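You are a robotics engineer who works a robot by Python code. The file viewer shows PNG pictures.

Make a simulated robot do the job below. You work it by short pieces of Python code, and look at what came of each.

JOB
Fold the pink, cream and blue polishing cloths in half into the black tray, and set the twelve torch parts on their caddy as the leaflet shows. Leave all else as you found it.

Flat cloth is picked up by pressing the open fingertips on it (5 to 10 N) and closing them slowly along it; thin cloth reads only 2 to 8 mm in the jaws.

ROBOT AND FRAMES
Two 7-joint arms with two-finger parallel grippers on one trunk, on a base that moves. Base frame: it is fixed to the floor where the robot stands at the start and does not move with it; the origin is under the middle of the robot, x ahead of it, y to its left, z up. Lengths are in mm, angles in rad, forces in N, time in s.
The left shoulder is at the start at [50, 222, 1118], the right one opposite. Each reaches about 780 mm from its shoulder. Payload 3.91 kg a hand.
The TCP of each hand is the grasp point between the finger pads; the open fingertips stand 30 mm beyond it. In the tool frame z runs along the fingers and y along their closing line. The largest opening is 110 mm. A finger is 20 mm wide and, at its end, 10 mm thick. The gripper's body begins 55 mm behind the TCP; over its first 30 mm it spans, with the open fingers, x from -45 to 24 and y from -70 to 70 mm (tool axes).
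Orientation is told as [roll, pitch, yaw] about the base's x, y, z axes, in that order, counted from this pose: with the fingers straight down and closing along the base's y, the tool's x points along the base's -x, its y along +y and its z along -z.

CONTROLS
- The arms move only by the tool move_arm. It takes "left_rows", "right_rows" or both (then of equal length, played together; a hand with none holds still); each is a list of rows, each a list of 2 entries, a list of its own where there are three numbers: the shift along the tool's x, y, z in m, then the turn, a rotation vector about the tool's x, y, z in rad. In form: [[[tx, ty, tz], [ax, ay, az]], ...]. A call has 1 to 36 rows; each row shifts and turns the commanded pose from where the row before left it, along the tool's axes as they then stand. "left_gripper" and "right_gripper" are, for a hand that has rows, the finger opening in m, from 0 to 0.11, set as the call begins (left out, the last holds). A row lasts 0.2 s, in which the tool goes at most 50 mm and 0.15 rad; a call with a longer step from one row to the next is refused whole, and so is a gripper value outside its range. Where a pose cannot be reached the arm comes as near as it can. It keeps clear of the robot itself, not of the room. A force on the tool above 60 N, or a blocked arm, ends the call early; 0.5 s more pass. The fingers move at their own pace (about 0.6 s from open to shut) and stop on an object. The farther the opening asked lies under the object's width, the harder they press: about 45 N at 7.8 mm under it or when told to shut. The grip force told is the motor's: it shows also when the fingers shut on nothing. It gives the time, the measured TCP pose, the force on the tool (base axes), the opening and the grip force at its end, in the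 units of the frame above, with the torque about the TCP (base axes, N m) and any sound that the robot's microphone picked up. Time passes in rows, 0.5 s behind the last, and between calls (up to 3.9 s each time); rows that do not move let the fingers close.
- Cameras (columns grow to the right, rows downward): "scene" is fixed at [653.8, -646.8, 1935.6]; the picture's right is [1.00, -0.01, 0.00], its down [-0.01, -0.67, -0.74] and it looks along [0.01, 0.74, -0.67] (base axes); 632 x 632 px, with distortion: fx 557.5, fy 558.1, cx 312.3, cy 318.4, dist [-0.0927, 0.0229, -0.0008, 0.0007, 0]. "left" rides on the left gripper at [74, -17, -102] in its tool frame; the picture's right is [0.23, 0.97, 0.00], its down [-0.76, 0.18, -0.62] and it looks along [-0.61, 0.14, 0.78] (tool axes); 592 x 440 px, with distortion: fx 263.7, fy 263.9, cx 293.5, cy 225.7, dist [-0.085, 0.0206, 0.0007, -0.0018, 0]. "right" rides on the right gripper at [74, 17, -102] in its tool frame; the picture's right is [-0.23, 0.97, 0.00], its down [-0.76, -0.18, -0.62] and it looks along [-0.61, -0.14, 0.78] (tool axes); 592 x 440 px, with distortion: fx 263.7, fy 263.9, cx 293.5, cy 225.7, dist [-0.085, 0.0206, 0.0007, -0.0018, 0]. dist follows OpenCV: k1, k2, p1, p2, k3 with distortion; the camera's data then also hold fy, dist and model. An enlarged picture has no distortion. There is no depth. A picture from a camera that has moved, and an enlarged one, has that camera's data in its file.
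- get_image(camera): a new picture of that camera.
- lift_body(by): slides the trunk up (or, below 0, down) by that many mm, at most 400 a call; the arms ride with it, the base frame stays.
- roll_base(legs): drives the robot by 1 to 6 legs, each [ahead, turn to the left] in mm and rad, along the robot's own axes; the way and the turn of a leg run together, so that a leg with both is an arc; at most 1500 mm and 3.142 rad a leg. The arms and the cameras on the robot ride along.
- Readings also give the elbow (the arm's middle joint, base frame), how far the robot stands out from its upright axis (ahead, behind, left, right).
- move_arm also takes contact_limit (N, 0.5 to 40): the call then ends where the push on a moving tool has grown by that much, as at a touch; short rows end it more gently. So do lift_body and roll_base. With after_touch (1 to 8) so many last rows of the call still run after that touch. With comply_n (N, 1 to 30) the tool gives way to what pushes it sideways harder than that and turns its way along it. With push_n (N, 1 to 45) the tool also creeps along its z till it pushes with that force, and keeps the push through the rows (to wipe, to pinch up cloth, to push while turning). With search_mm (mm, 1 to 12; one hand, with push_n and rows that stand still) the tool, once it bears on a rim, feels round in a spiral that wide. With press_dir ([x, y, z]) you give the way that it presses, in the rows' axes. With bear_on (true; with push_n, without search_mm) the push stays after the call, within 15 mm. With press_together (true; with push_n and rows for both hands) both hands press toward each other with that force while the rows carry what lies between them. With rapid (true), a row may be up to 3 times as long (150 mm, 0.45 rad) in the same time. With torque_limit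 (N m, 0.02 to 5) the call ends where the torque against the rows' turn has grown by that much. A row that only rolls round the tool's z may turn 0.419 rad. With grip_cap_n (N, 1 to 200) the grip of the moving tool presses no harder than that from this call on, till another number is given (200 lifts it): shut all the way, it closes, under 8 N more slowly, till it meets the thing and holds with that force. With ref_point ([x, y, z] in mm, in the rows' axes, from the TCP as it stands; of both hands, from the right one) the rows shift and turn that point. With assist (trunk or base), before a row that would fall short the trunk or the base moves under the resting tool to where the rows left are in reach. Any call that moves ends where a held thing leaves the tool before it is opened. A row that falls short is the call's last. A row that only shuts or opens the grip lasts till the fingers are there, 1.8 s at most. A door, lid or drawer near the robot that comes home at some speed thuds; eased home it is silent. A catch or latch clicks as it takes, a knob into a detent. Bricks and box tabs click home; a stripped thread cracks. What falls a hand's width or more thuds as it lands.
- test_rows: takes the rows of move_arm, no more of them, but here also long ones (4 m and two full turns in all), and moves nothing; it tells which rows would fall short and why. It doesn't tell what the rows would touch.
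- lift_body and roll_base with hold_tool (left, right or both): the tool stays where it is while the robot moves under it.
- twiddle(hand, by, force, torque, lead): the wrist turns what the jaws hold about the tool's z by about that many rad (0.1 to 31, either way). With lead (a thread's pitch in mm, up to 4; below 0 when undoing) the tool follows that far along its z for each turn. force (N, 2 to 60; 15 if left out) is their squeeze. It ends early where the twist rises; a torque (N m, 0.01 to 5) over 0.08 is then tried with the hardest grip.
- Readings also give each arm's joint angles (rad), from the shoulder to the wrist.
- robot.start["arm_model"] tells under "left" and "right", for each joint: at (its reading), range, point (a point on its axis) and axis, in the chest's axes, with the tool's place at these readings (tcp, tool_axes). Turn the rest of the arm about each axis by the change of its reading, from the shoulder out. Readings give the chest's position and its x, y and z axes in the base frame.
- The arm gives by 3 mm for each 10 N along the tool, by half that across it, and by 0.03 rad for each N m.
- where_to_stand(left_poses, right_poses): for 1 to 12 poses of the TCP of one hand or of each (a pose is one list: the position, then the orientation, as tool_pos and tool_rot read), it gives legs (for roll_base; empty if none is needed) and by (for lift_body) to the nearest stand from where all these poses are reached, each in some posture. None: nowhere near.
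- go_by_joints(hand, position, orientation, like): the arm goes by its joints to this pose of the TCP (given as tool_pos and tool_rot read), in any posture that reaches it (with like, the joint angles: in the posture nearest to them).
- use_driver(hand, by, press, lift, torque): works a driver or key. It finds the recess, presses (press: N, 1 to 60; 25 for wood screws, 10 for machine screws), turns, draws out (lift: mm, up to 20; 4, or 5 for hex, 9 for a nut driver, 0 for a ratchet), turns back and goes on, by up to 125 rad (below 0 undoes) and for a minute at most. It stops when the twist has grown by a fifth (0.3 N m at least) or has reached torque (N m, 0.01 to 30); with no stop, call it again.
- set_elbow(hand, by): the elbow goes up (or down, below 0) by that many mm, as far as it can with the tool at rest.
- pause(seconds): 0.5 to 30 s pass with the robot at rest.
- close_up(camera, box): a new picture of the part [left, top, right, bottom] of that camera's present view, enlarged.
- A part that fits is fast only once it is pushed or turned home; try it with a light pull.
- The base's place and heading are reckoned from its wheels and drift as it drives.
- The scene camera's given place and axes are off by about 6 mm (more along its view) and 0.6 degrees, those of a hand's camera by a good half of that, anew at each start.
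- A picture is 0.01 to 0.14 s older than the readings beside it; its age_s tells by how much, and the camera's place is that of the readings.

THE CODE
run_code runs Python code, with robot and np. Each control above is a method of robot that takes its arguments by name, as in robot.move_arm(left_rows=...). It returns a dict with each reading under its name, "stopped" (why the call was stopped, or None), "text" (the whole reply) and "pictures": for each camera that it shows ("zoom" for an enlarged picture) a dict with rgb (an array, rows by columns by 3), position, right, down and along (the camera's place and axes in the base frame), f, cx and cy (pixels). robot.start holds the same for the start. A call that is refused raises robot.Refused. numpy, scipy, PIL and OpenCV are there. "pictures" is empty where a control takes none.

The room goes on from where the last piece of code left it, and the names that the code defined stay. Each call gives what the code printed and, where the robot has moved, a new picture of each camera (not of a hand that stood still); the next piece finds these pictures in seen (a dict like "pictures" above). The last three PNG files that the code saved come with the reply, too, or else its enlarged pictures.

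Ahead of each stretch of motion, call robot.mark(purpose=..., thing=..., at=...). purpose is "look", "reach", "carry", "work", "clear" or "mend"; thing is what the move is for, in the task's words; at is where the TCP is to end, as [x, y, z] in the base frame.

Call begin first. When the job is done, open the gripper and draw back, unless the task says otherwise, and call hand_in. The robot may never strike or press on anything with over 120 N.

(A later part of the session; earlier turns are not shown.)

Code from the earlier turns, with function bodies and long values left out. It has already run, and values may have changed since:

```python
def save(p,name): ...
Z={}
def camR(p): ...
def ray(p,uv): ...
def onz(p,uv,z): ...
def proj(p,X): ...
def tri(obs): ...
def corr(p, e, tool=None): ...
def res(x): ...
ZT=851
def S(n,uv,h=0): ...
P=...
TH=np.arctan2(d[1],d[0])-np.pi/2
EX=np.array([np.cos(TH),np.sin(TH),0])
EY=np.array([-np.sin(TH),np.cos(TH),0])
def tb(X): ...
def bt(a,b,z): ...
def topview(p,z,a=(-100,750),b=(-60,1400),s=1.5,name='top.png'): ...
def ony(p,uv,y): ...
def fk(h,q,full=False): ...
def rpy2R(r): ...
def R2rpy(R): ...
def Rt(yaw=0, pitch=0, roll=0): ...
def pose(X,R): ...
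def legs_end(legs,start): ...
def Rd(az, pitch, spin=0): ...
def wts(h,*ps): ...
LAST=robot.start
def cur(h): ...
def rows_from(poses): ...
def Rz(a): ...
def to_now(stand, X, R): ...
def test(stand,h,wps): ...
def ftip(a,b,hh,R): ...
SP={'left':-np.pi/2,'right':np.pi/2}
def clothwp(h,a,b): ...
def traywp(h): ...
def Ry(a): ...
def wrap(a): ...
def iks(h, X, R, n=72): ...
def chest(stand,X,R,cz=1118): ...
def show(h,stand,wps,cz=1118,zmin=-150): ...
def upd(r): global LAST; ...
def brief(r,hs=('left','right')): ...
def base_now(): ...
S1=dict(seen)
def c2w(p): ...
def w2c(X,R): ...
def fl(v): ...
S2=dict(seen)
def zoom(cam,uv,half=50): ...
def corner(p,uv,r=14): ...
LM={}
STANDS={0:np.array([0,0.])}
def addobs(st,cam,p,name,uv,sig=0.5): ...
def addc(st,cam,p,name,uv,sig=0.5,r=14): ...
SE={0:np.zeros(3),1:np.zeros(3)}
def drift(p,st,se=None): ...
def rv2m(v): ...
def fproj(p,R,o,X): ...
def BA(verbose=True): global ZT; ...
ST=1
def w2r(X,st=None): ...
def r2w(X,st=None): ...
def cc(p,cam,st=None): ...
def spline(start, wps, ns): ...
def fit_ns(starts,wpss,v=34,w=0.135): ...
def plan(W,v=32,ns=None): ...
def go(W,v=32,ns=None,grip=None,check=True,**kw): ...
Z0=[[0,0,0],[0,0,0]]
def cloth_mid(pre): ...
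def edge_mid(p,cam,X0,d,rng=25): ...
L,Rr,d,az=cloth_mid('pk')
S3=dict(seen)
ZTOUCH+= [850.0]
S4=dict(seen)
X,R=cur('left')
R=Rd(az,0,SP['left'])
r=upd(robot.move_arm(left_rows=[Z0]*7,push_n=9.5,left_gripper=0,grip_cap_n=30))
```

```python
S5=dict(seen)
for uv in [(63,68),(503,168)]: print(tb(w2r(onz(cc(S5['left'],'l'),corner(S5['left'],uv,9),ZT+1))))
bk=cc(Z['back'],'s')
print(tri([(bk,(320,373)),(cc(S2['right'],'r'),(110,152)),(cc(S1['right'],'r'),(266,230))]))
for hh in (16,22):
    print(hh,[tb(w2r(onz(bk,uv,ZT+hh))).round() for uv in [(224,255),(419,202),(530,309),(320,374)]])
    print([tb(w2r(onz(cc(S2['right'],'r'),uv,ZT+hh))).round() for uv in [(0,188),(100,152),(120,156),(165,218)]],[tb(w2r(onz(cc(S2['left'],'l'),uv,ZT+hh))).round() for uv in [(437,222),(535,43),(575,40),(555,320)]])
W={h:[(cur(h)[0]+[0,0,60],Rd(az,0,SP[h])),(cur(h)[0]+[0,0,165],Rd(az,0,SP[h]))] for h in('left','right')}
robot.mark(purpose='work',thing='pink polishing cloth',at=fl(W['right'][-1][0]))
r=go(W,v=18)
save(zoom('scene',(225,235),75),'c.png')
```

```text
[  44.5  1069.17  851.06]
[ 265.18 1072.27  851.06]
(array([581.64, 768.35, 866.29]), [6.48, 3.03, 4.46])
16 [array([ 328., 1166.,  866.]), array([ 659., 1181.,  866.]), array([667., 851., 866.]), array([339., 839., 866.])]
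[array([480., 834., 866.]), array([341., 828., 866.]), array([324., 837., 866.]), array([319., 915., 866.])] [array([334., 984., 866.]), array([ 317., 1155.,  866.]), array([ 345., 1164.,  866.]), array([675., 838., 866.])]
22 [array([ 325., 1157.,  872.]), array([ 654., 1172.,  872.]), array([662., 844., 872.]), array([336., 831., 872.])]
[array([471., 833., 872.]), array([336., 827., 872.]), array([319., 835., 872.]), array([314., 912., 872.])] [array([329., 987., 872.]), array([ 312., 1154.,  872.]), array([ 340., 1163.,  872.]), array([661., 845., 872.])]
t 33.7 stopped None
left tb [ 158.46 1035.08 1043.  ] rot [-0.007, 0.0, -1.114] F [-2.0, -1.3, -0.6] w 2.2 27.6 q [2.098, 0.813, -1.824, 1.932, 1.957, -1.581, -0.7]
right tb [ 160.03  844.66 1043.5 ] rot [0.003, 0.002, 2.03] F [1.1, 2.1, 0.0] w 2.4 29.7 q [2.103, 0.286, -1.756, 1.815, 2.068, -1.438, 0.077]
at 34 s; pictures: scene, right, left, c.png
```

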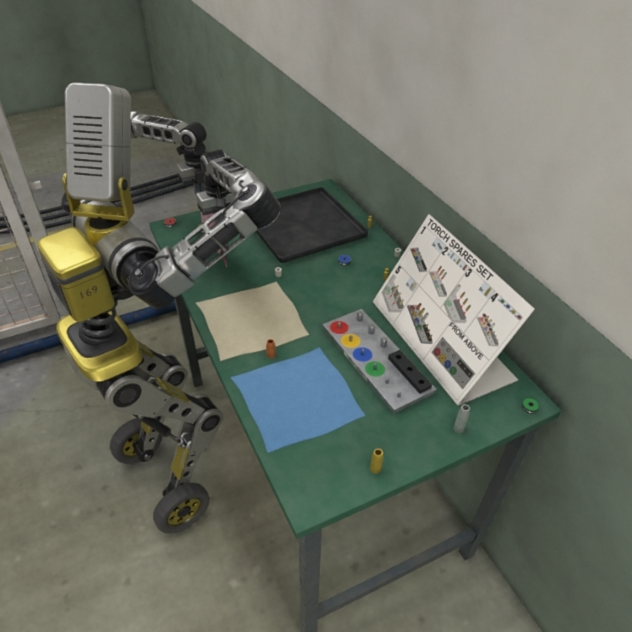

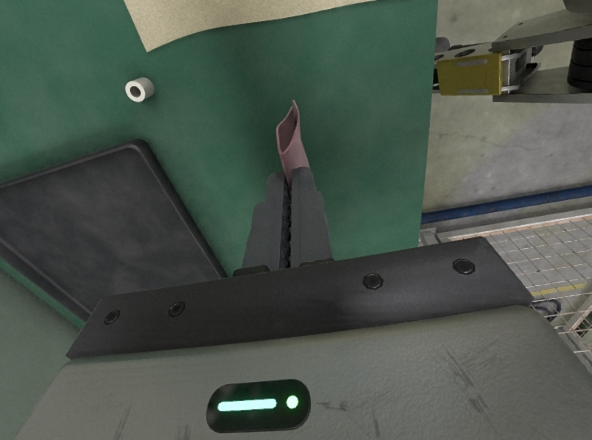

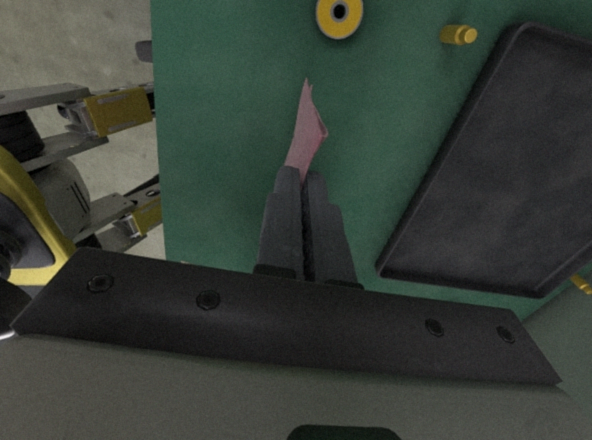

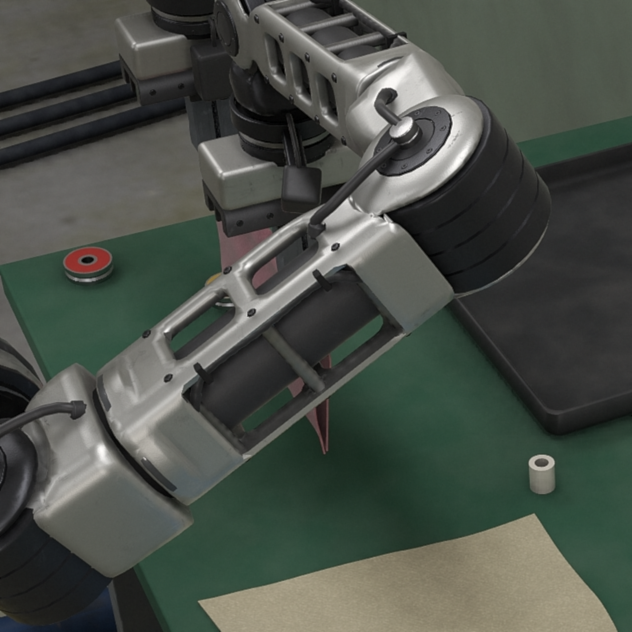

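```python
S6=dict(seen)
print('tipA',tri([(cc(S2['left'],'l'),(496,58)),(cc(S6['left'],'l'),(470,36)),(cc(Z['p1'],'s'),(452,100))]))
print('tipA tb',tb(w2r(tri([(cc(S2['left'],'l'),(496,58)),(cc(S6['left'],'l'),(470,36)),(cc(Z['p1'],'s'),(452,100))])[0])))
def lay(a_end,bc,h_end,azt=0.02):
    sep=np.linalg.norm(cur('left')[0]-cur('right')[0]);W={}
    prof=[(-60,160,0.3),(95,145,0.68),(122,118,0.72),(104,95,0.7),(66,60,0.62),(28,28,0.55),(0,h_end-3,0.5)]
    for h,s in(('left',1),('right',-1)):
        W[h]=[]
        for da,hh,t in prof:
            R=Rd(azt,t,SP[h]);X=w2r(bt(a_end,bc,ZT+3+hh))+Rz(TH+azt)@[da,s*sep/2,0]
            W[h].append((X-30*R[:,2],R))
    return W
W=lay(385,998,13)
robot.mark(purpose='carry',thing='pink polishing cloth',at=fl(W['right'][-1][0]))
r=go(W,v=[26,26,14,12,14,14,12])
save(zoom('scene',(290,225),65),'c.png')
```

```text
tipA (array([ 400.81, 1018.1 ,  890.07]), [0.2, 0.06, 0.15])
tipA tb [ 276.64 1136.39  890.07]
t 40.7 stopped None
left tb [ 369.99 1089.96  889.1 ] rot [0.504, -0.005, -1.108] F [-0.1, 0.7, 0.7] w 2.2 27.8 q [1.695, 0.607, -1.984, 1.384, 1.412, -0.84, -0.869]
right tb [374.6  899.86 888.7 ] rot [-0.503, -0.002, 2.037] F [1.5, 1.4, 0.9] w 2.4 29.3 q [1.775, -0.003, -2.126, 1.22, 1.429, -1.052, -0.044]
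at 41 s; pictures: scene, right, left, c.png
```

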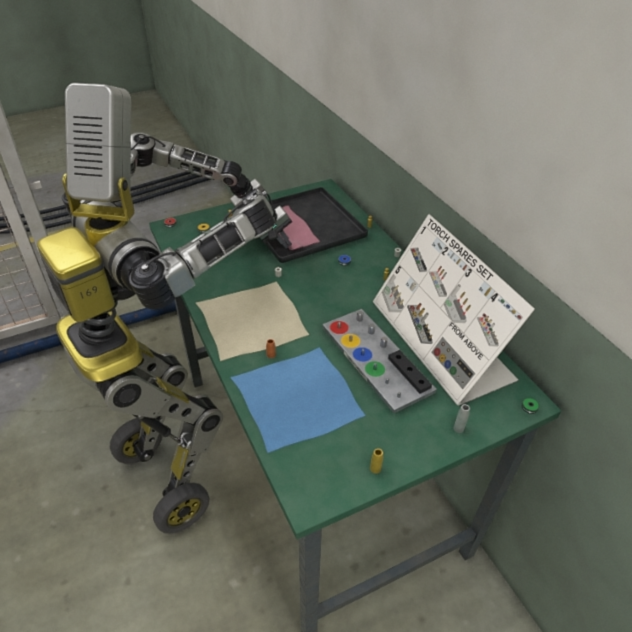

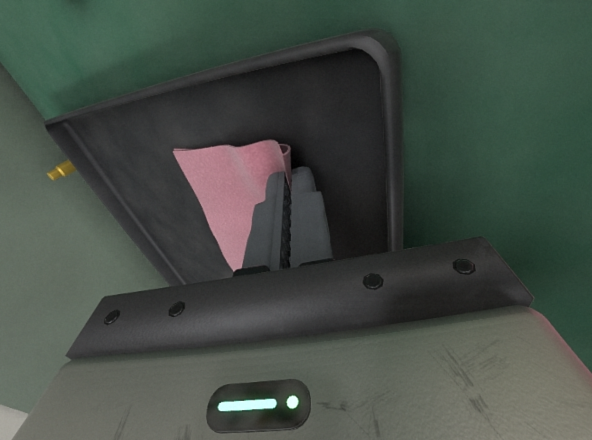

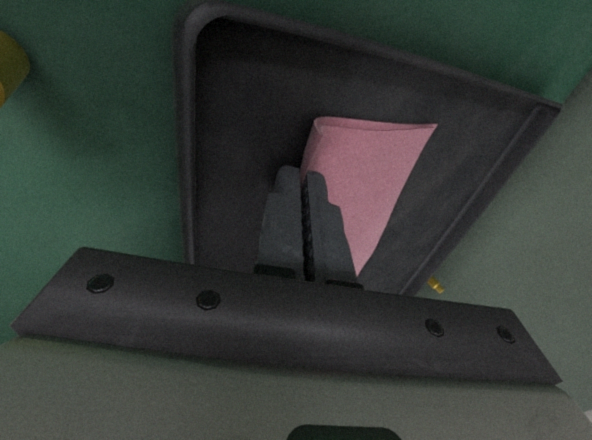

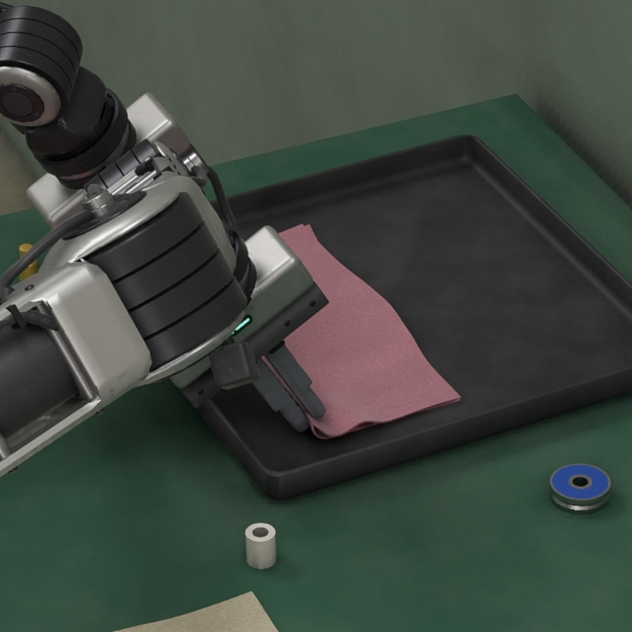

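```python
def release_to(hov,turn):
    # hov: hover poses after the base has turned by 'turn'
    c=np.r_[LAST['chest position'][:2],0];M=Rz(-turn);W1={};W2={}
    for h in hov:
        X,R=cur(h);z=R[:,2];Xh,Rh=hov[h];Xh=M@(Xh-c)+c;Rh=M@Rh
        W1[h]=[(X-3*z-2*EX,R),(X-10*z-10*EX,R),(X-35*z-16*EX,R),(X-70*z-25*EX+[0,0,25],R),(Xh,Rh)]
    return W1
def hover(pre,hh=115):
    L,Rr,d,az=cloth_mid(pre)
    return {'left':(np.r_[(L-34*d)[:2],ZT+30+hh],Rd(az,0,SP['left'])),'right':(np.r_[(Rr+24*d)[:2],ZT+30+hh],Rd(az,0,SP['right']))}
def turn_base(t,legs=None):
    global ST
    r=upd(robot.roll_base(legs=legs or [[0,float(t)]]));old=ST;ST=max(STANDS)+1;STANDS[ST]=np.array(r['chest position'][:2],float)
    c=np.r_[STANDS[ST],0];SE[ST]=np.r_[(r2w(c,old)-c)[:2],SE[old][2]]
    print('stopped',r['stopped'],'stand',ST,tb(r2w(c)),'heading',base_now()[2]-TH+SE[ST][2]);return r
TURN=-0.365
W=release_to(hover('cr'),TURN)
robot.mark(purpose='clear',thing='pink polishing cloth',at=fl(W['right'][-1][0]))
r=go(W,ns=[2,2,2,2,9],grip=20)
if r and not r['stopped']:
    robot.mark(purpose='reach',thing='cream polishing cloth',at=fl(hover('cr')['right'][0]))
    r=turn_base(TURN);brief(r)
save(zoom('scene',(290,225),65),'c.png')
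```

```text
t 44.5 stopped None
left tb [153.12 852.94 995.4 ] rot [-0.005, 0.009, -0.799] F [-1.4, 0.1, 0.5] w 20.2 0.0 q [1.991, 0.279, -1.778, 1.878, 1.943, -1.384, 0.059]
right tb [213.46 672.59 996.9 ] rot [0.0, -0.002, 2.339] F [1.3, 0.7, 1.7] w 20.4 0.2 q [2.138, 0.857, -1.99, 2.086, 1.901, -1.419, -0.553]
stopped None stand 2 [-189.89  777.92    0.  ] heading -0.1542403661052936
t 46.1 stopped None
left tb [158.52 726.05 995.2 ] rot [-0.005, 0.007, -1.168] F [-0.5, 0.7, 0.3] w 20.2 0.1 q [1.991, 0.281, -1.777, 1.88, 1.941, -1.384, 0.059]
right tb [150.66 535.14 996.9 ] rot [0.005, -0.005, 1.972] F [1.3, -0.6, 1.4] w 20.4 0.0 q [2.135, 0.859, -1.99, 2.08, 1.906, -1.421, -0.56]
at 46 s; pictures: scene, right, left, c.png
```

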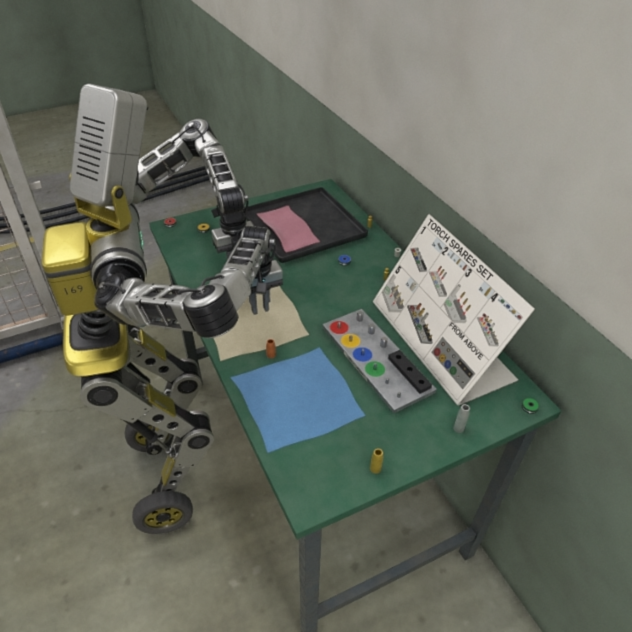

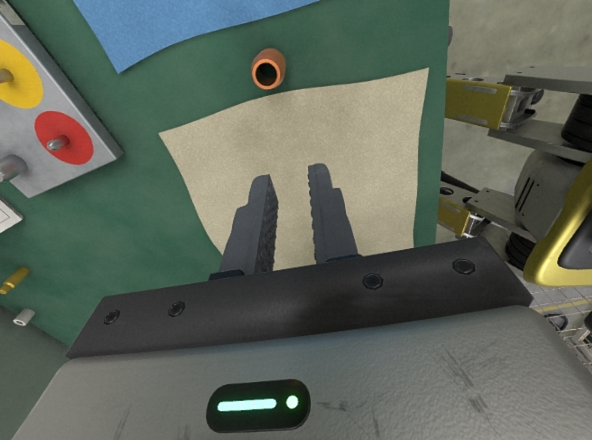

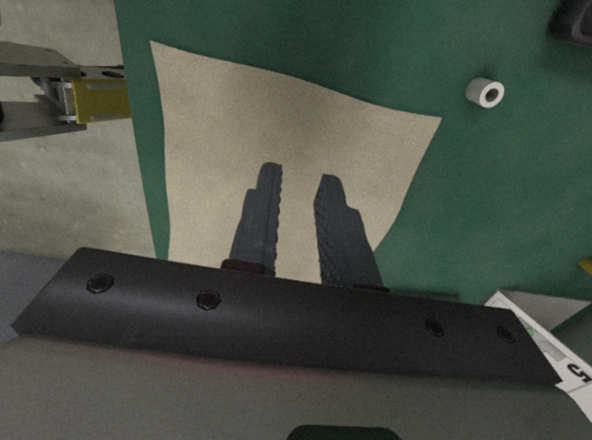

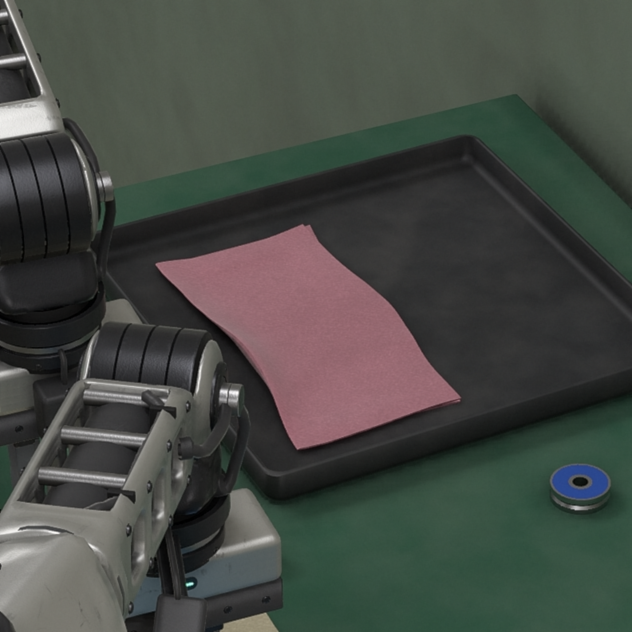

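```python
S7=dict(seen)
def obs_corner(cam,name,p=None,sig=1.2):
    p=p or seen[cam];uv=proj(cc(p,cam),LM[name][0]);z=zoom(cam,uv,48);u2=proj(cc(z,cam),LM[name][0])
    c=corner(z,u2,70);c=corner(z,c,24);addobs(ST,cam[0],z,name,c,sig*2);print(name,cam,u2,c)
    return z
for c,n in [('right','cr_fr'),('right','cr_nr'),('right','bl_fl'),('left','cr_nl'),('left','cr_fl')]: obs_corner(c,n)
BA()
def pinch_pts(pre,pics):
    L,Rr,d,az=cloth_mid(pre);eL=edge_mid(pics['left'],'left',L,d,16);eR=edge_mid(pics['right'],'right',Rr,d,12);print('edges',eL,eR,az)
    PIN={'left':L+d*(eL-30)+2*EX,'right':Rr+d*(eR+30)+2*EX};print({h:tb(PIN[h]) for h in PIN});return PIN,az
PIN,az=pinch_pts('cr',S7)
print([tb(onz(cc(zoom('scene',(290,225),65),'s'),uv,ZT+5)).round() for uv in [(155,264),(307,225),(461,400),(298,449)]])
```

```text
cr_fr right [308.51 232.33] [310.65 242.57]
cr_nr right [288.3  231.19] [286.66 238.82]
bl_fl right [306.26 227.82] [300.9  233.11]
cr_nl left [307.21 229.19] [315.38 206.13]
cr_fl left [289.58 231.55] [306.68 207.68]
ZT 849.9275887529285 SE {1: array([-1.13,  1.01, -0.17]), 2: array([-1.77, -0.6 , -0.23])}
[[ 3.89  0.55 -1.05 -0.81  0.36 -0.32]
 [-1.53 -0.04  6.99 -0.05 -0.1   0.16]
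 [ 0.26  2.07 -4.86  0.09  0.11  0.3 ]]
rms 0.36614048365609325 []
edges -2.0 -7.0 -0.04077846001147645
{'left': array([161.5 , 731.02, 851.28]), 'right': array([153.51, 535.23, 851.31])}
[array([ 372., 1129.,  855.]), array([ 495., 1129.,  855.]), array([498., 878., 855.]), array([373., 875., 855.])]
at 46 s; pictures: 097_zoom.png, 098_zoom.png, 099_zoom.png
```

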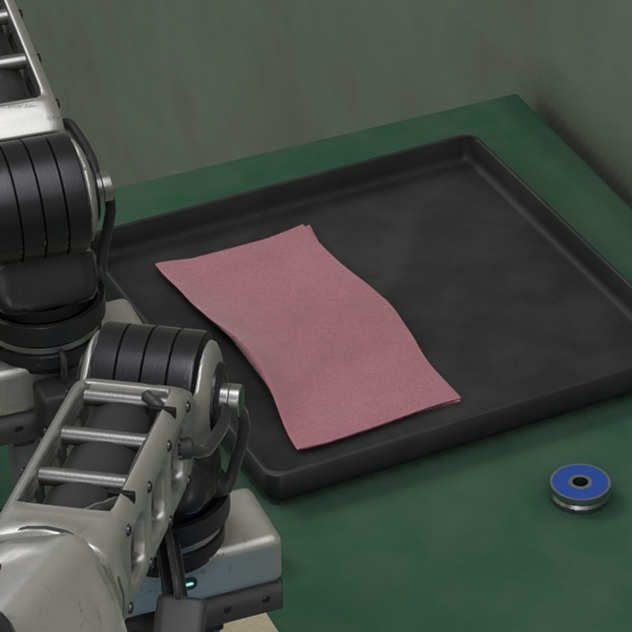

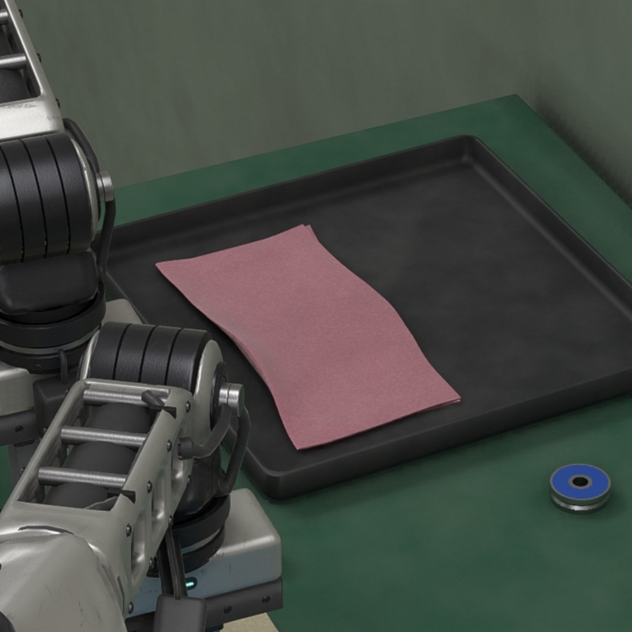

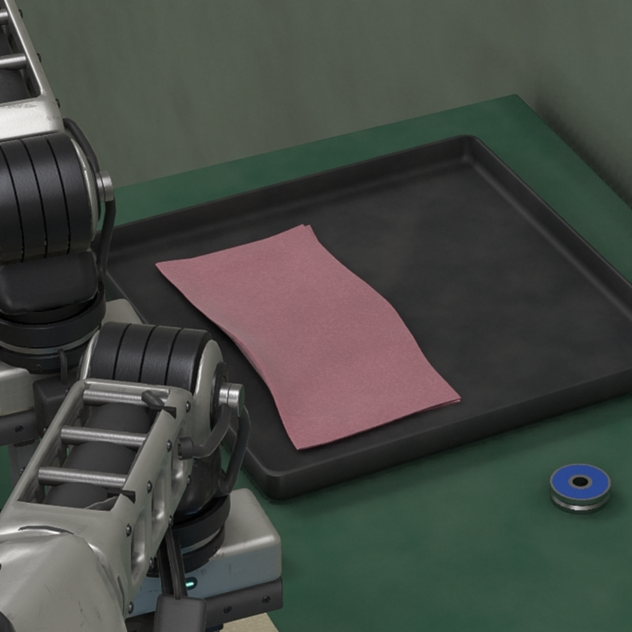

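```python
def pinch(PIN,az,thing):
    W={h:[(np.r_[PIN[h][:2],ZT+30+5],Rd(az,0,SP[h]))] for h in PIN}
    robot.mark(purpose='reach',thing=thing,at=fl(W['right'][0][0]))
    r=go(W,v=20,grip=50)
    if not r or r['stopped']:return
    robot.mark(purpose='work',thing=thing,at=fl(W['right'][0][0]-[0,0,4]))
    r=upd(robot.move_arm(left_rows=[Z0]*6,right_rows=[Z0]*6,push_n=9.5));brief(r)
    r=upd(robot.move_arm(left_rows=[Z0]*6,right_rows=[Z0]*6,push_n=9.5,left_gripper=0,right_gripper=0,grip_cap_n=30));brief(r)
pinch(PIN,az,'cream polishing cloth')
```

```text
t 47.7 stopped None
left tb [161.49 729.95 884.5 ] rot [0.002, 0.005, -1.166] F [-2.2, 0.1, -0.6] w 50.2 0.0 q [1.806, 0.246, -1.958, 1.904, 1.689, -1.196, 0.129]
right tb [153.22 534.47 884.4 ] rot [0.002, -0.002, 1.972] F [1.7, 0.3, 1.3] w 50.4 0.2 q [1.908, 0.819, -2.129, 2.091, 1.627, -1.192, -0.483]
t 49.1 stopped None
left tb [161.45 729.86 881.4 ] rot [0.002, 0.005, -1.166] F [-2.3, 0.8, 10.0] w 50.2 0.0 q [1.798, 0.244, -1.962, 1.899, 1.681, -1.192, 0.129]
right tb [152.99 534.91 880.9 ] rot [-0.002, 0.0, 1.972] F [1.4, -1.2, 8.0] w 50.4 0.2 q [1.897, 0.815, -2.133, 2.087, 1.614, -1.187, -0.478]
t 52.3 stopped None
left tb [161.   729.85 881.4 ] rot [0.0, -0.002, -1.164] F [-2.2, -1.0, 10.2] w 2.3 28.1 q [1.792, 0.25, -1.958, 1.902, 1.679, -1.19, 0.131]
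right tb [153.34 535.41 880.9 ] rot [-0.007, 0.0, 1.971] F [1.9, 1.2, 8.0] w 2.4 27.6 q [1.895, 0.815, -2.129, 2.091, 1.607, -1.185, -0.471]
at 52 s; pictures: scene, right, left
```

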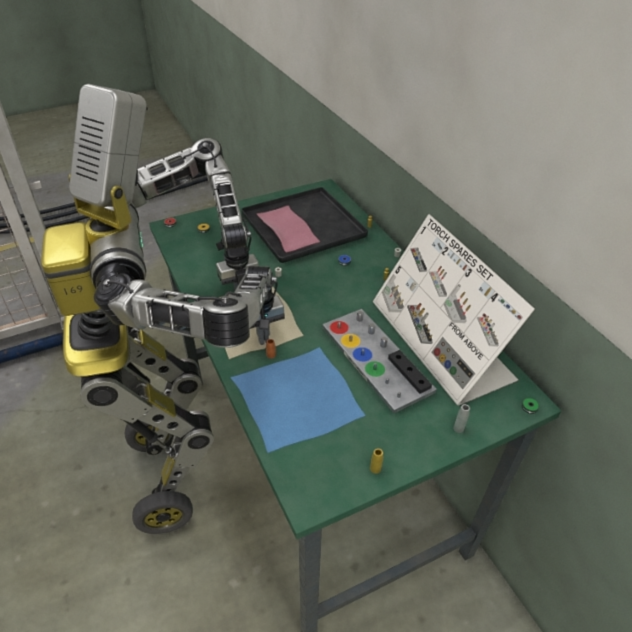

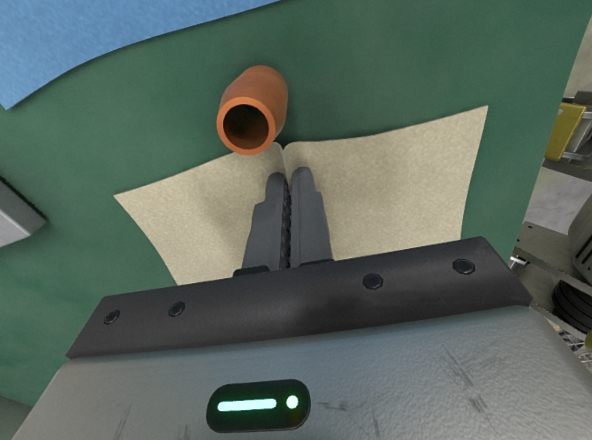

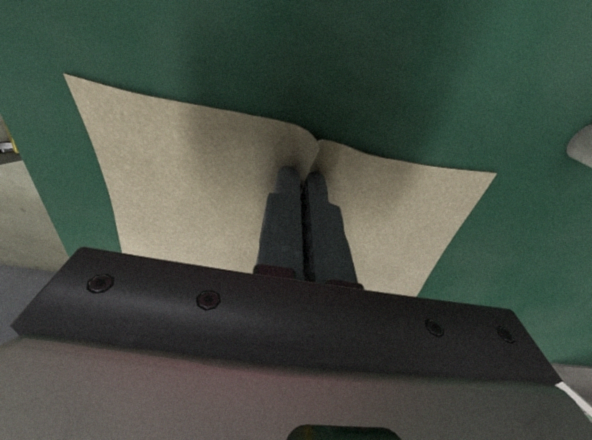

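```python
S8=dict(seen);Z['cu8']=zoom('right',(252,110),66)
def lift_cloth(az,thing,hh=165):
    W={h:[(cur(h)[0]+[0,0,60],Rd(az,0,SP[h])),(cur(h)[0]+[0,0,hh],Rd(az,0,SP[h]))] for h in('left','right')}
    robot.mark(purpose='work',thing=thing,at=fl(W['right'][-1][0]))
    return go(W,v=20)
r=lift_cloth(az,'cream polishing cloth')
S9={c:robot.get_image(camera=c)['pictures'][c] for c in('left','right')};Z['cu9']=zoom('right',proj(cc(S9['right'],'r'),P['cu']+[0,0,30]),48)
if r and not r['stopped'] and min(r['left_grip_width'],r['right_grip_width'])>1:
    robot.mark(purpose='carry',thing='cream polishing cloth',at=fl(bt(368,900,892)))
    r=turn_base(0.375);brief(r)
save(Z['cu8'],'a.png');save(Z['cu9'],'b.png')
```

```text
t 54.5 stopped None
left tb [ 160.99  730.3  1041.9 ] rot [-0.004, 0.0, -1.164] F [-1.2, 0.5, -1.1] w 2.3 27.7 q [2.058, 0.311, -1.705, 1.841, 2.026, -1.473, 0.019]
right tb [ 154.82  535.03 1042.5 ] rot [0.011, 0.0, 1.978] F [1.4, 1.1, -0.4] w 2.4 26.9 q [2.201, 0.838, -1.925, 2.009, 2.005, -1.527, -0.599]
stopped None stand 3 [-189.54  774.18    0.  ] heading 0.2045401323336298
t 57.4 stopped None
left tb [ 153.73  856.08 1041.7 ] rot [0.003, 0.003, -0.806] F [-0.9, 0.1, -0.4] w 2.2 27.2 q [2.059, 0.309, -1.707, 1.845, 2.023, -1.473, 0.021]
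right tb [ 216.58  670.77 1042.  ] rot [0.01, -0.002, 2.337] F [0.6, 2.3, 1.2] w 2.4 27.4 q [2.199, 0.84, -1.923, 2.012, 2.004, -1.527, -0.595]
at 58 s; pictures: scene, right, left, a.png, b.png
```

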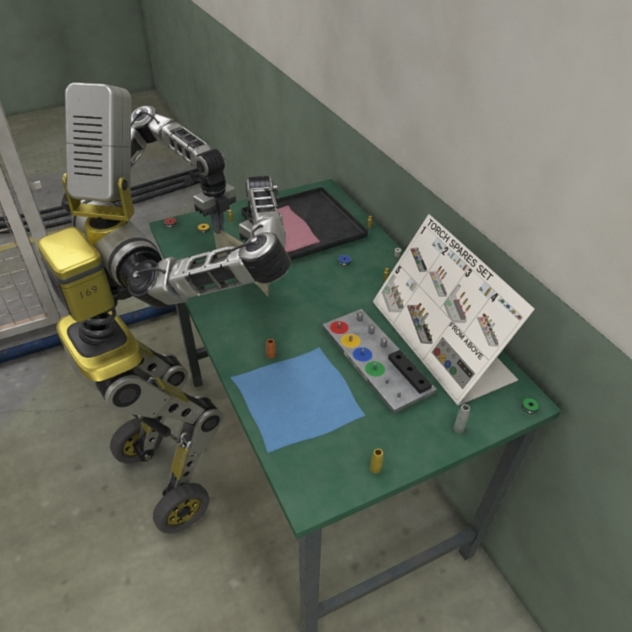

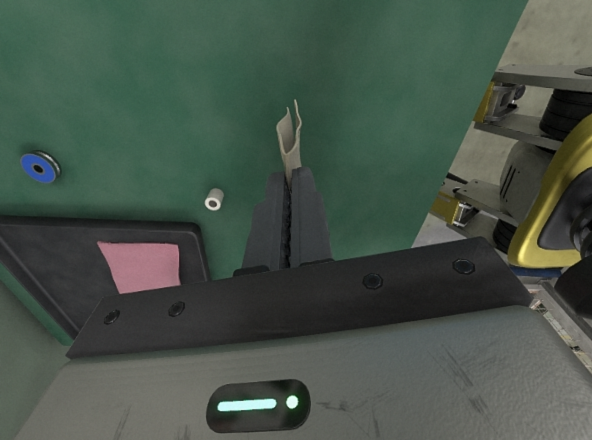

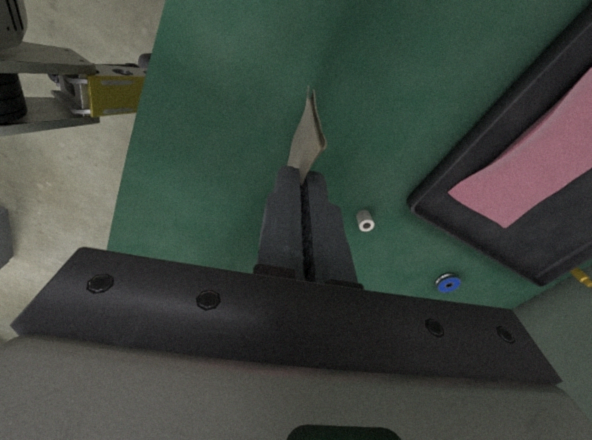

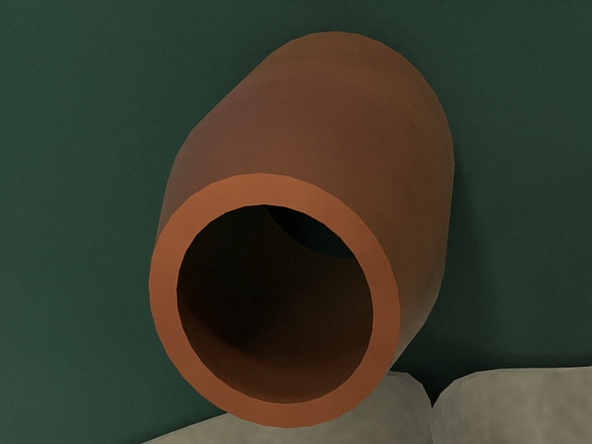

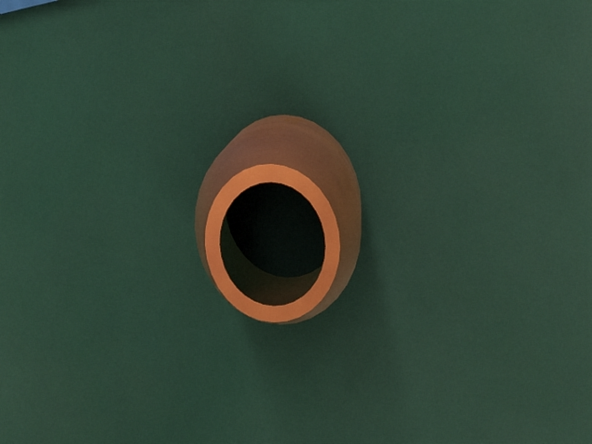

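```python
S10=dict(seen)
print([tb(onz(cc(S10['right'],'r'),uv,ZT+5)).round() for uv in [(96,241),(178,245)]],[tb(onz(cc(S10['left'],'l'),uv,ZT+5)).round() for uv in [(448,192),(508,227)]])
def go2(W,v):
    hs=['left','right'];st=[cur(h) for h in hs];ns=fit_ns(st,[W[h] for h in hs],v);sep=np.linalg.norm(st[0][0]-st[1][0])
    pl,pr=[spline(s,W[h],ns) for h,s in zip(hs,st)];L=[];Rr=[]
    for (a,A),(b,B) in zip(pl,pr):
        m=(a+b)/2;d=(a-b)/np.linalg.norm(a-b);L.append((m+d*sep/2,A));Rr.append((m-d*sep/2,B))
    a=dict(left_rows=rows_from(L),right_rows=rows_from(Rr));n=len(L)-1;print(n,'rows',max(np.linalg.norm(r[0]) for k in a for r in a[k]))
    t=robot.test_rows(**{k:rr[:36] for k,rr in a.items()})['text']
    if 'short' in t: print('NOT MOVED',t);return
    for i in range(0,n,36):
        r=upd(robot.move_arm(**{k:rr[i:i+36] for k,rr in a.items()}))
        if r['stopped']:break
    brief(r);return r
W=lay(381,998,16)
robot.mark(purpose='carry',thing='cream polishing cloth',at=fl(W['right'][-1][0]))
r=go2(W,v=[34,32,14,12,14,14,12])
save(zoom('scene',(290,225),65),'c.png')
```

```text
[array([497., 874., 855.]), array([370., 872., 855.])] [array([372., 872., 855.]), array([501., 882., 855.])]
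31 rows 0.043284042762206015
t 65.6 stopped None
left tb [ 365.15 1097.7   891.8 ] rot [0.504, 0.002, -1.107] F [0.7, -1.6, -1.0] w 2.3 28.1 q [1.669, 0.656, -1.918, 1.414, 1.37, -0.885, -0.88]
right tb [369.18 902.44 891.8 ] rot [-0.503, 0.0, 2.039] F [2.0, 1.8, 0.5] w 2.4 27.3 q [1.813, -0.031, -2.162, 1.232, 1.477, -1.031, -0.031]
at 66 s; pictures: scene, right, left, c.png
```

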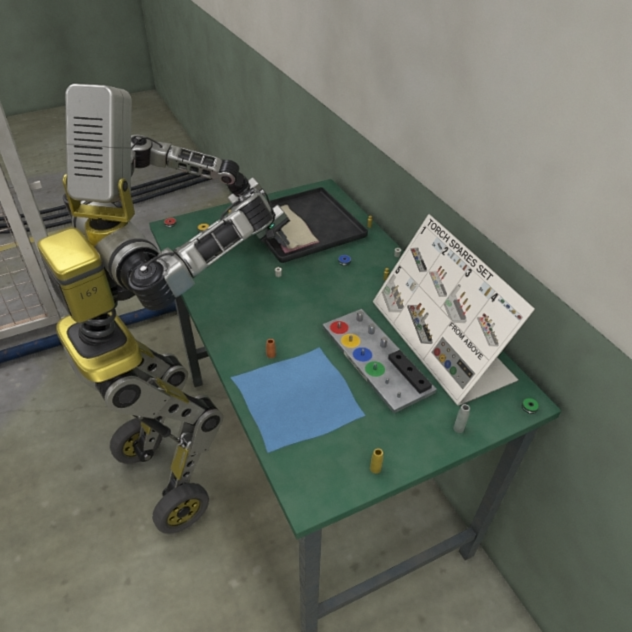

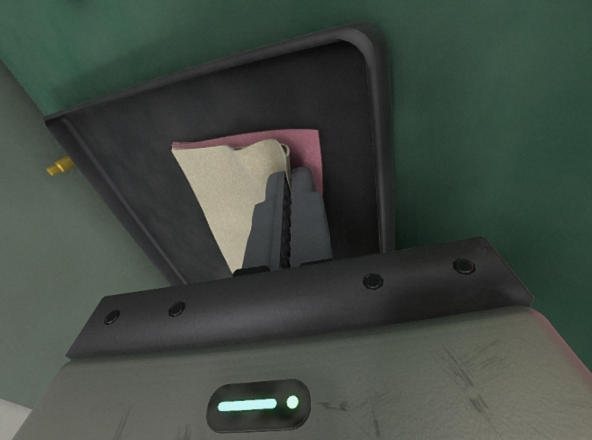

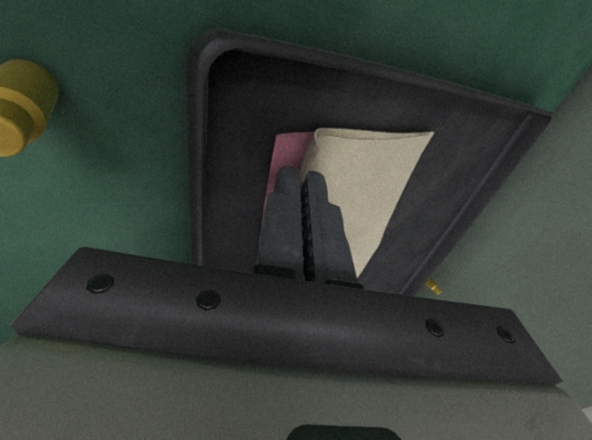

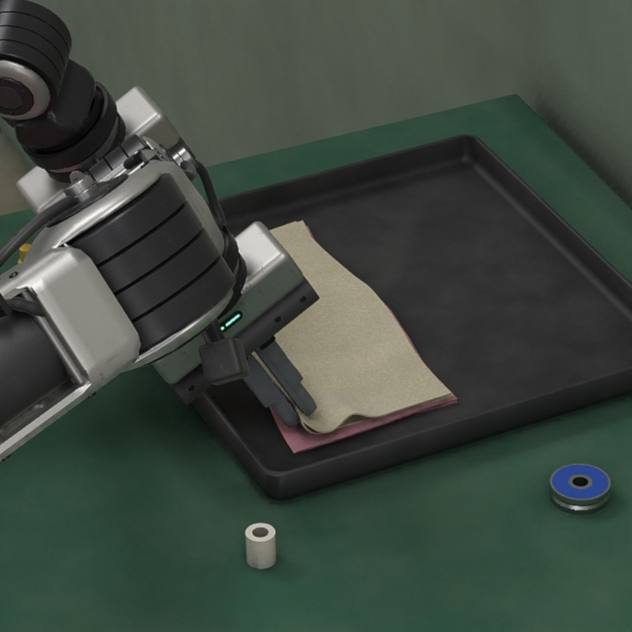

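```python
TURN=-0.85
W=release_to(hover('bl'),TURN)
robot.mark(purpose='clear',thing='cream polishing cloth',at=fl(W['right'][-1][0]))
r=go(W,ns=[2,2,2,2,10],grip=20)
if r and not r['stopped']:
    robot.mark(purpose='reach',thing='blue polishing cloth',at=fl(hover('bl')['right'][0]))
    r=turn_base(TURN);brief(r)
save(zoom('scene',(290,225),65),'c.png')
```

```text
t 69.8 stopped None
left tb [306.7  796.08 996.3 ] rot [-0.007, 0.003, -0.286] F [-0.6, 0.1, -0.2] w 20.3 0.0 q [1.801, -0.134, -1.709, 0.955, 1.862, -1.571, 0.133]
right tb [449.4  667.85 996.  ] rot [0.003, -0.009, 2.859] F [0.7, 0.1, 0.8] w 20.4 0.1 q [1.824, 0.387, -1.925, 0.778, 1.923, -1.567, -1.857]
stopped None stand 4 [-189.37  774.54    0.  ] heading -0.6647943288751518
t 72.5 stopped None
left tb [148.24 410.21 996.3 ] rot [-0.005, 0.003, -1.148] F [-0.2, -0.1, 0.2] w 20.3 0.0 q [1.801, -0.136, -1.71, 0.953, 1.861, -1.571, 0.14]
right tb [142.08 219.37 995.6 ] rot [0.004, -0.005, 1.986] F [1.2, -0.1, 0.2] w 20.4 0.0 q [1.824, 0.391, -1.923, 0.787, 1.918, -1.566, -1.85]
at 73 s; pictures: scene, right, left, c.png
```

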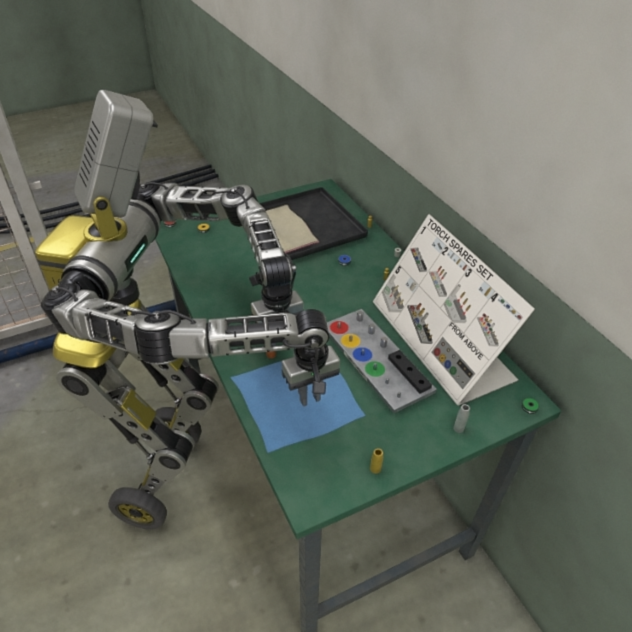

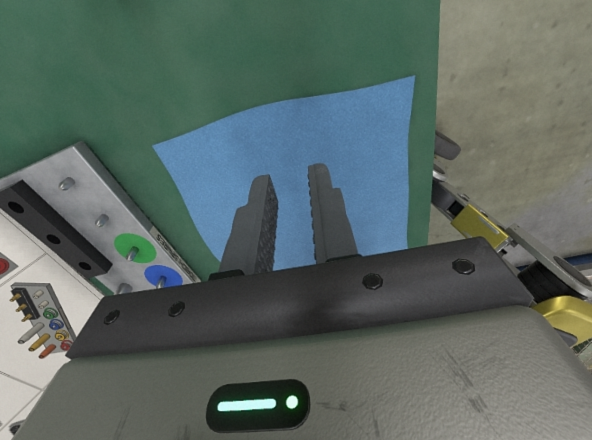

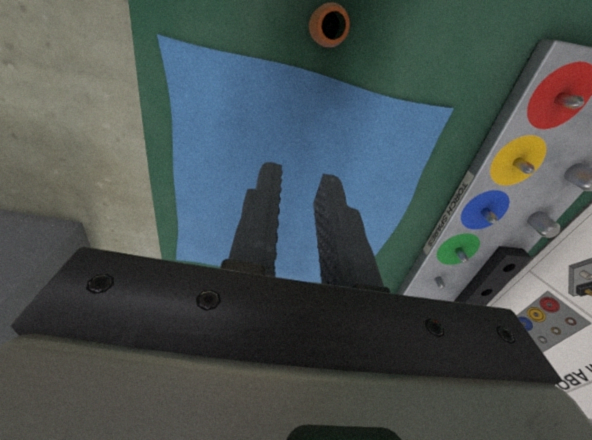

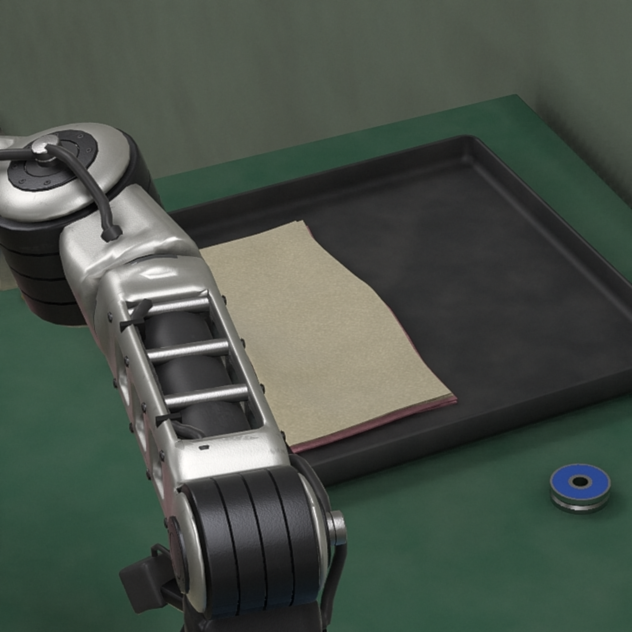

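```python
S11=dict(seen)
for c,n in [('right','bl_fr'),('right','bl_nr'),('left','bl_nl'),('left','bl_fl')]: obs_corner(c,n)
BA()
PIN,az=pinch_pts('bl',S11)
Z['c11a']=zoom('right',(95,222),100);Z['c11b']=zoom('left',(525,130),100);Z['c11c']=zoom('left',(490,235),90);Z['cu11']=zoom('left',(330,30),48)
save(Z['c11a'],'a.png');save(Z['c11b'],'b.png');save(Z['c11c'],'c.png')
```

```text
bl_fr right [306.89 231.71] [301.57 250.29]
bl_nr right [290.73 232.56] [276.13 243.28]
bl_nl left [304.33 227.94] [315.95 214.22]
bl_fl left [289.83 230.9 ] [310.61 212.11]
ZT 849.9036671089019 SE {2: array([-1.61, -0.76, -0.2 ]), 3: array([0., 0., 0.]), 4: array([-1.36, -1.19, -0.48])}
[[ 3.7   0.19 -1.52 -0.83  0.38 -0.34]
 [-1.48  0.09  7.07 -0.05 -0.12  0.16]
 [ 0.07  2.21 -4.72  0.11  0.13  0.32]]
rms 0.3544549207860594 []
edges -1.75 -6.75 -0.0033940829869898437
{'left': array([157.95, 422.25, 851.44]), 'right': array([157.28, 225.88, 851.47])}
at 73 s; pictures: a.png, b.png, c.png
```

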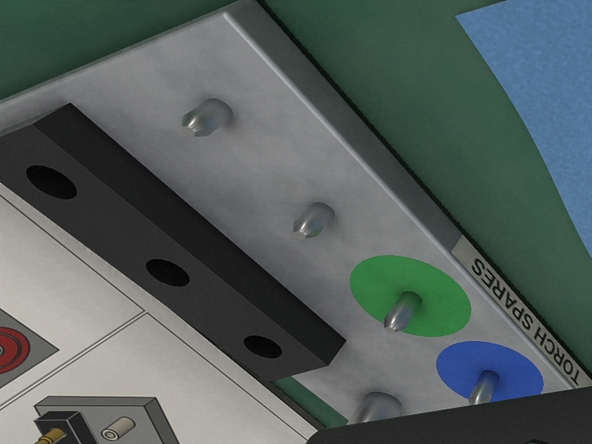

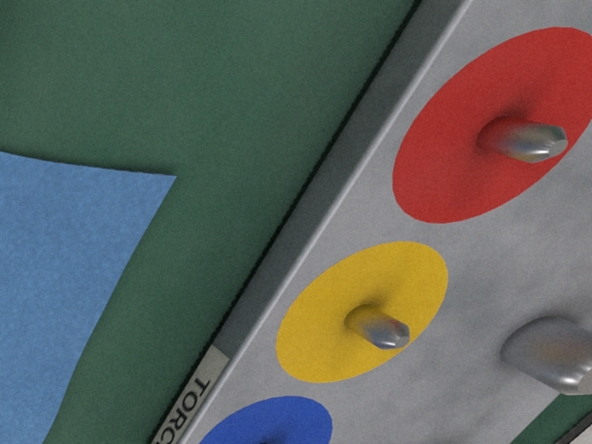

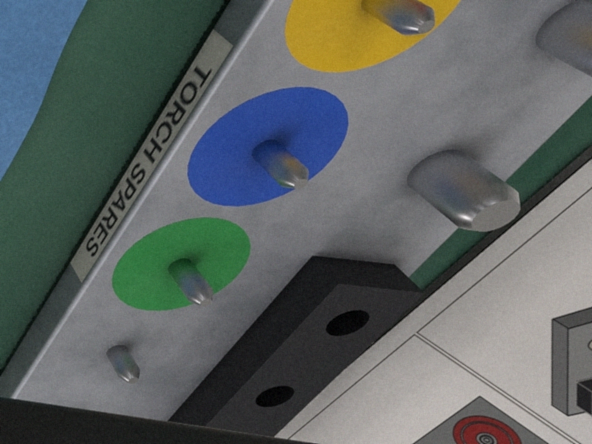

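```python
pinch(PIN,az,'blue polishing cloth')
```

```text
t 74.2 stopped None
left tb [157.44 422.77 884.5 ] rot [0.002, 0.0, -1.133] F [-0.9, 1.9, -1.2] w 50.3 0.0 q [1.623, -0.079, -1.824, 1.058, 1.744, -1.374, 0.197]
right tb [157.52 225.96 885.  ] rot [-0.004, -0.004, 2.014] F [1.1, -0.7, 1.1] w 50.4 0.0 q [1.614, 0.342, -1.913, 0.738, 1.848, -1.382, -1.869]
t 75.6 stopped None
left tb [157.53 422.73 881.5 ] rot [0.002, -0.002, -1.133] F [-2.0, 2.3, 8.8] w 50.3 0.0 q [1.613, -0.082, -1.824, 1.047, 1.737, -1.372, 0.192]
right tb [156.95 225.68 881.  ] rot [-0.002, 0.002, 2.012] F [2.4, -0.9, 9.0] w 50.4 0.1 q [1.604, 0.339, -1.911, 0.73, 1.841, -1.375, -1.871]
t 78.8 stopped None
left tb [157.68 421.88 881.5 ] rot [0.005, -0.005, -1.127] F [-1.5, 1.5, 9.5] w 2.3 27.4 q [1.611, -0.084, -1.822, 1.047, 1.731, -1.37, 0.197]
right tb [158.01 226.28 881.  ] rot [-0.012, -0.002, 2.009] F [2.4, 0.8, 9.4] w 2.5 27.7 q [1.602, 0.344, -1.902, 0.735, 1.838, -1.37, -1.864]
at 79 s; pictures: scene, right, left
```

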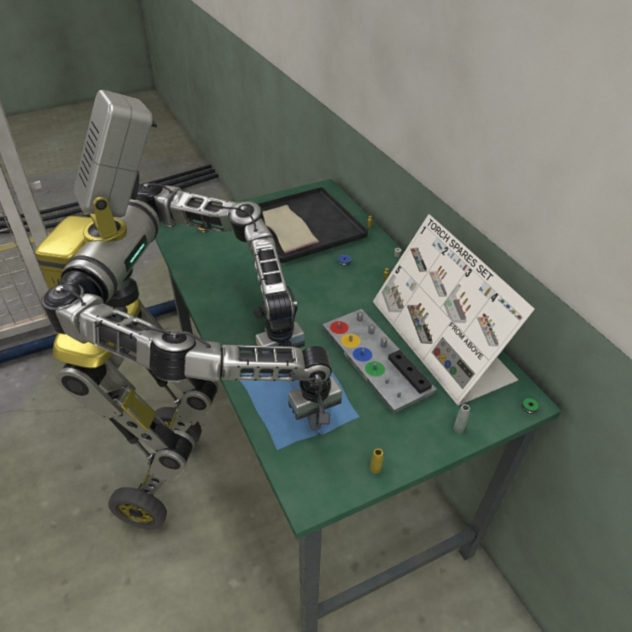

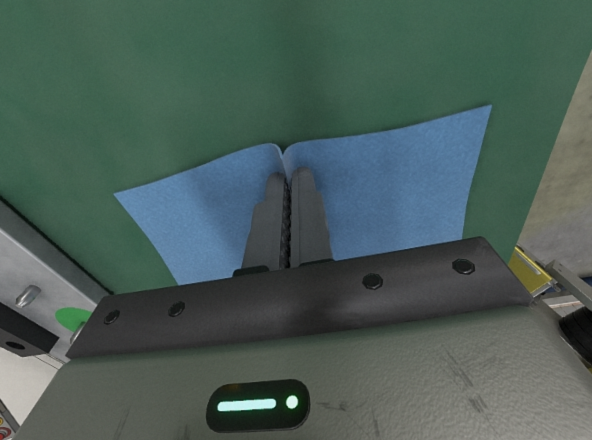

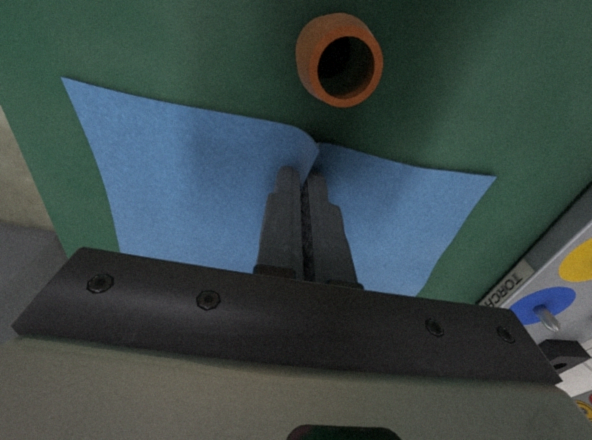

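```python
S12=dict(seen);Z['cu12']=zoom('left',(338,62),70)
W={h:[(cur(h)[0]+[0,0,70],Rd(az,0,SP[h])),(cur(h)[0]+[0,0,195]-10*EX,Rd(az,0,SP[h]))] for h in('left','right')}
robot.mark(purpose='work',thing='blue polishing cloth',at=fl(W['right'][-1][0]))
r=go(W,v=20)
if r and not r['stopped'] and min(r['left_grip_width'],r['right_grip_width'])>1:
    S13={c:robot.get_image(camera=c)['pictures'][c] for c in('left','right')};Z['cu13']=zoom('left',proj(cc(S13['left'],'l'),P['cu']+[0,0,30]),48)
    robot.mark(purpose='carry',thing='blue polishing cloth',at=fl(bt(364,900,895)))
    r=turn_base(0.875);brief(r)
```

```text
t 81.5 stopped None
left tb [ 148.32  420.59 1070.6 ] rot [-0.005, 0.009, -1.129] F [-0.9, 0.1, -0.2] w 2.3 28.0 q [1.918, -0.131, -1.63, 0.904, 1.913, -1.71, 0.134]
right tb [ 148.97  226.38 1070.5 ] rot [0.007, 0.0, 2.016] F [2.4, -0.2, -0.5] w 2.5 27.9 q [1.895, 0.291, -1.827, 0.602, 1.874, -1.745, -1.936]
stopped None stand 5 [-189.34  773.88    0.  ] heading 0.196709948477524
t 84.7 stopped None
left tb [ 299.31  801.71 1070.4 ] rot [-0.007, 0.01, -0.264] F [-1.9, 0.3, -0.5] w 2.2 26.9 q [1.916, -0.129, -1.628, 0.906, 1.911, -1.71, 0.134]
right tb [ 448.18  675.74 1070.3 ] rot [0.007, 0.0, 2.882] F [1.1, 1.4, 1.2] w 2.4 27.1 q [1.894, 0.29, -1.824, 0.599, 1.873, -1.745, -1.937]
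at 85 s; pictures: scene, right, left, 135_zoom.png, 140_zoom.png
```

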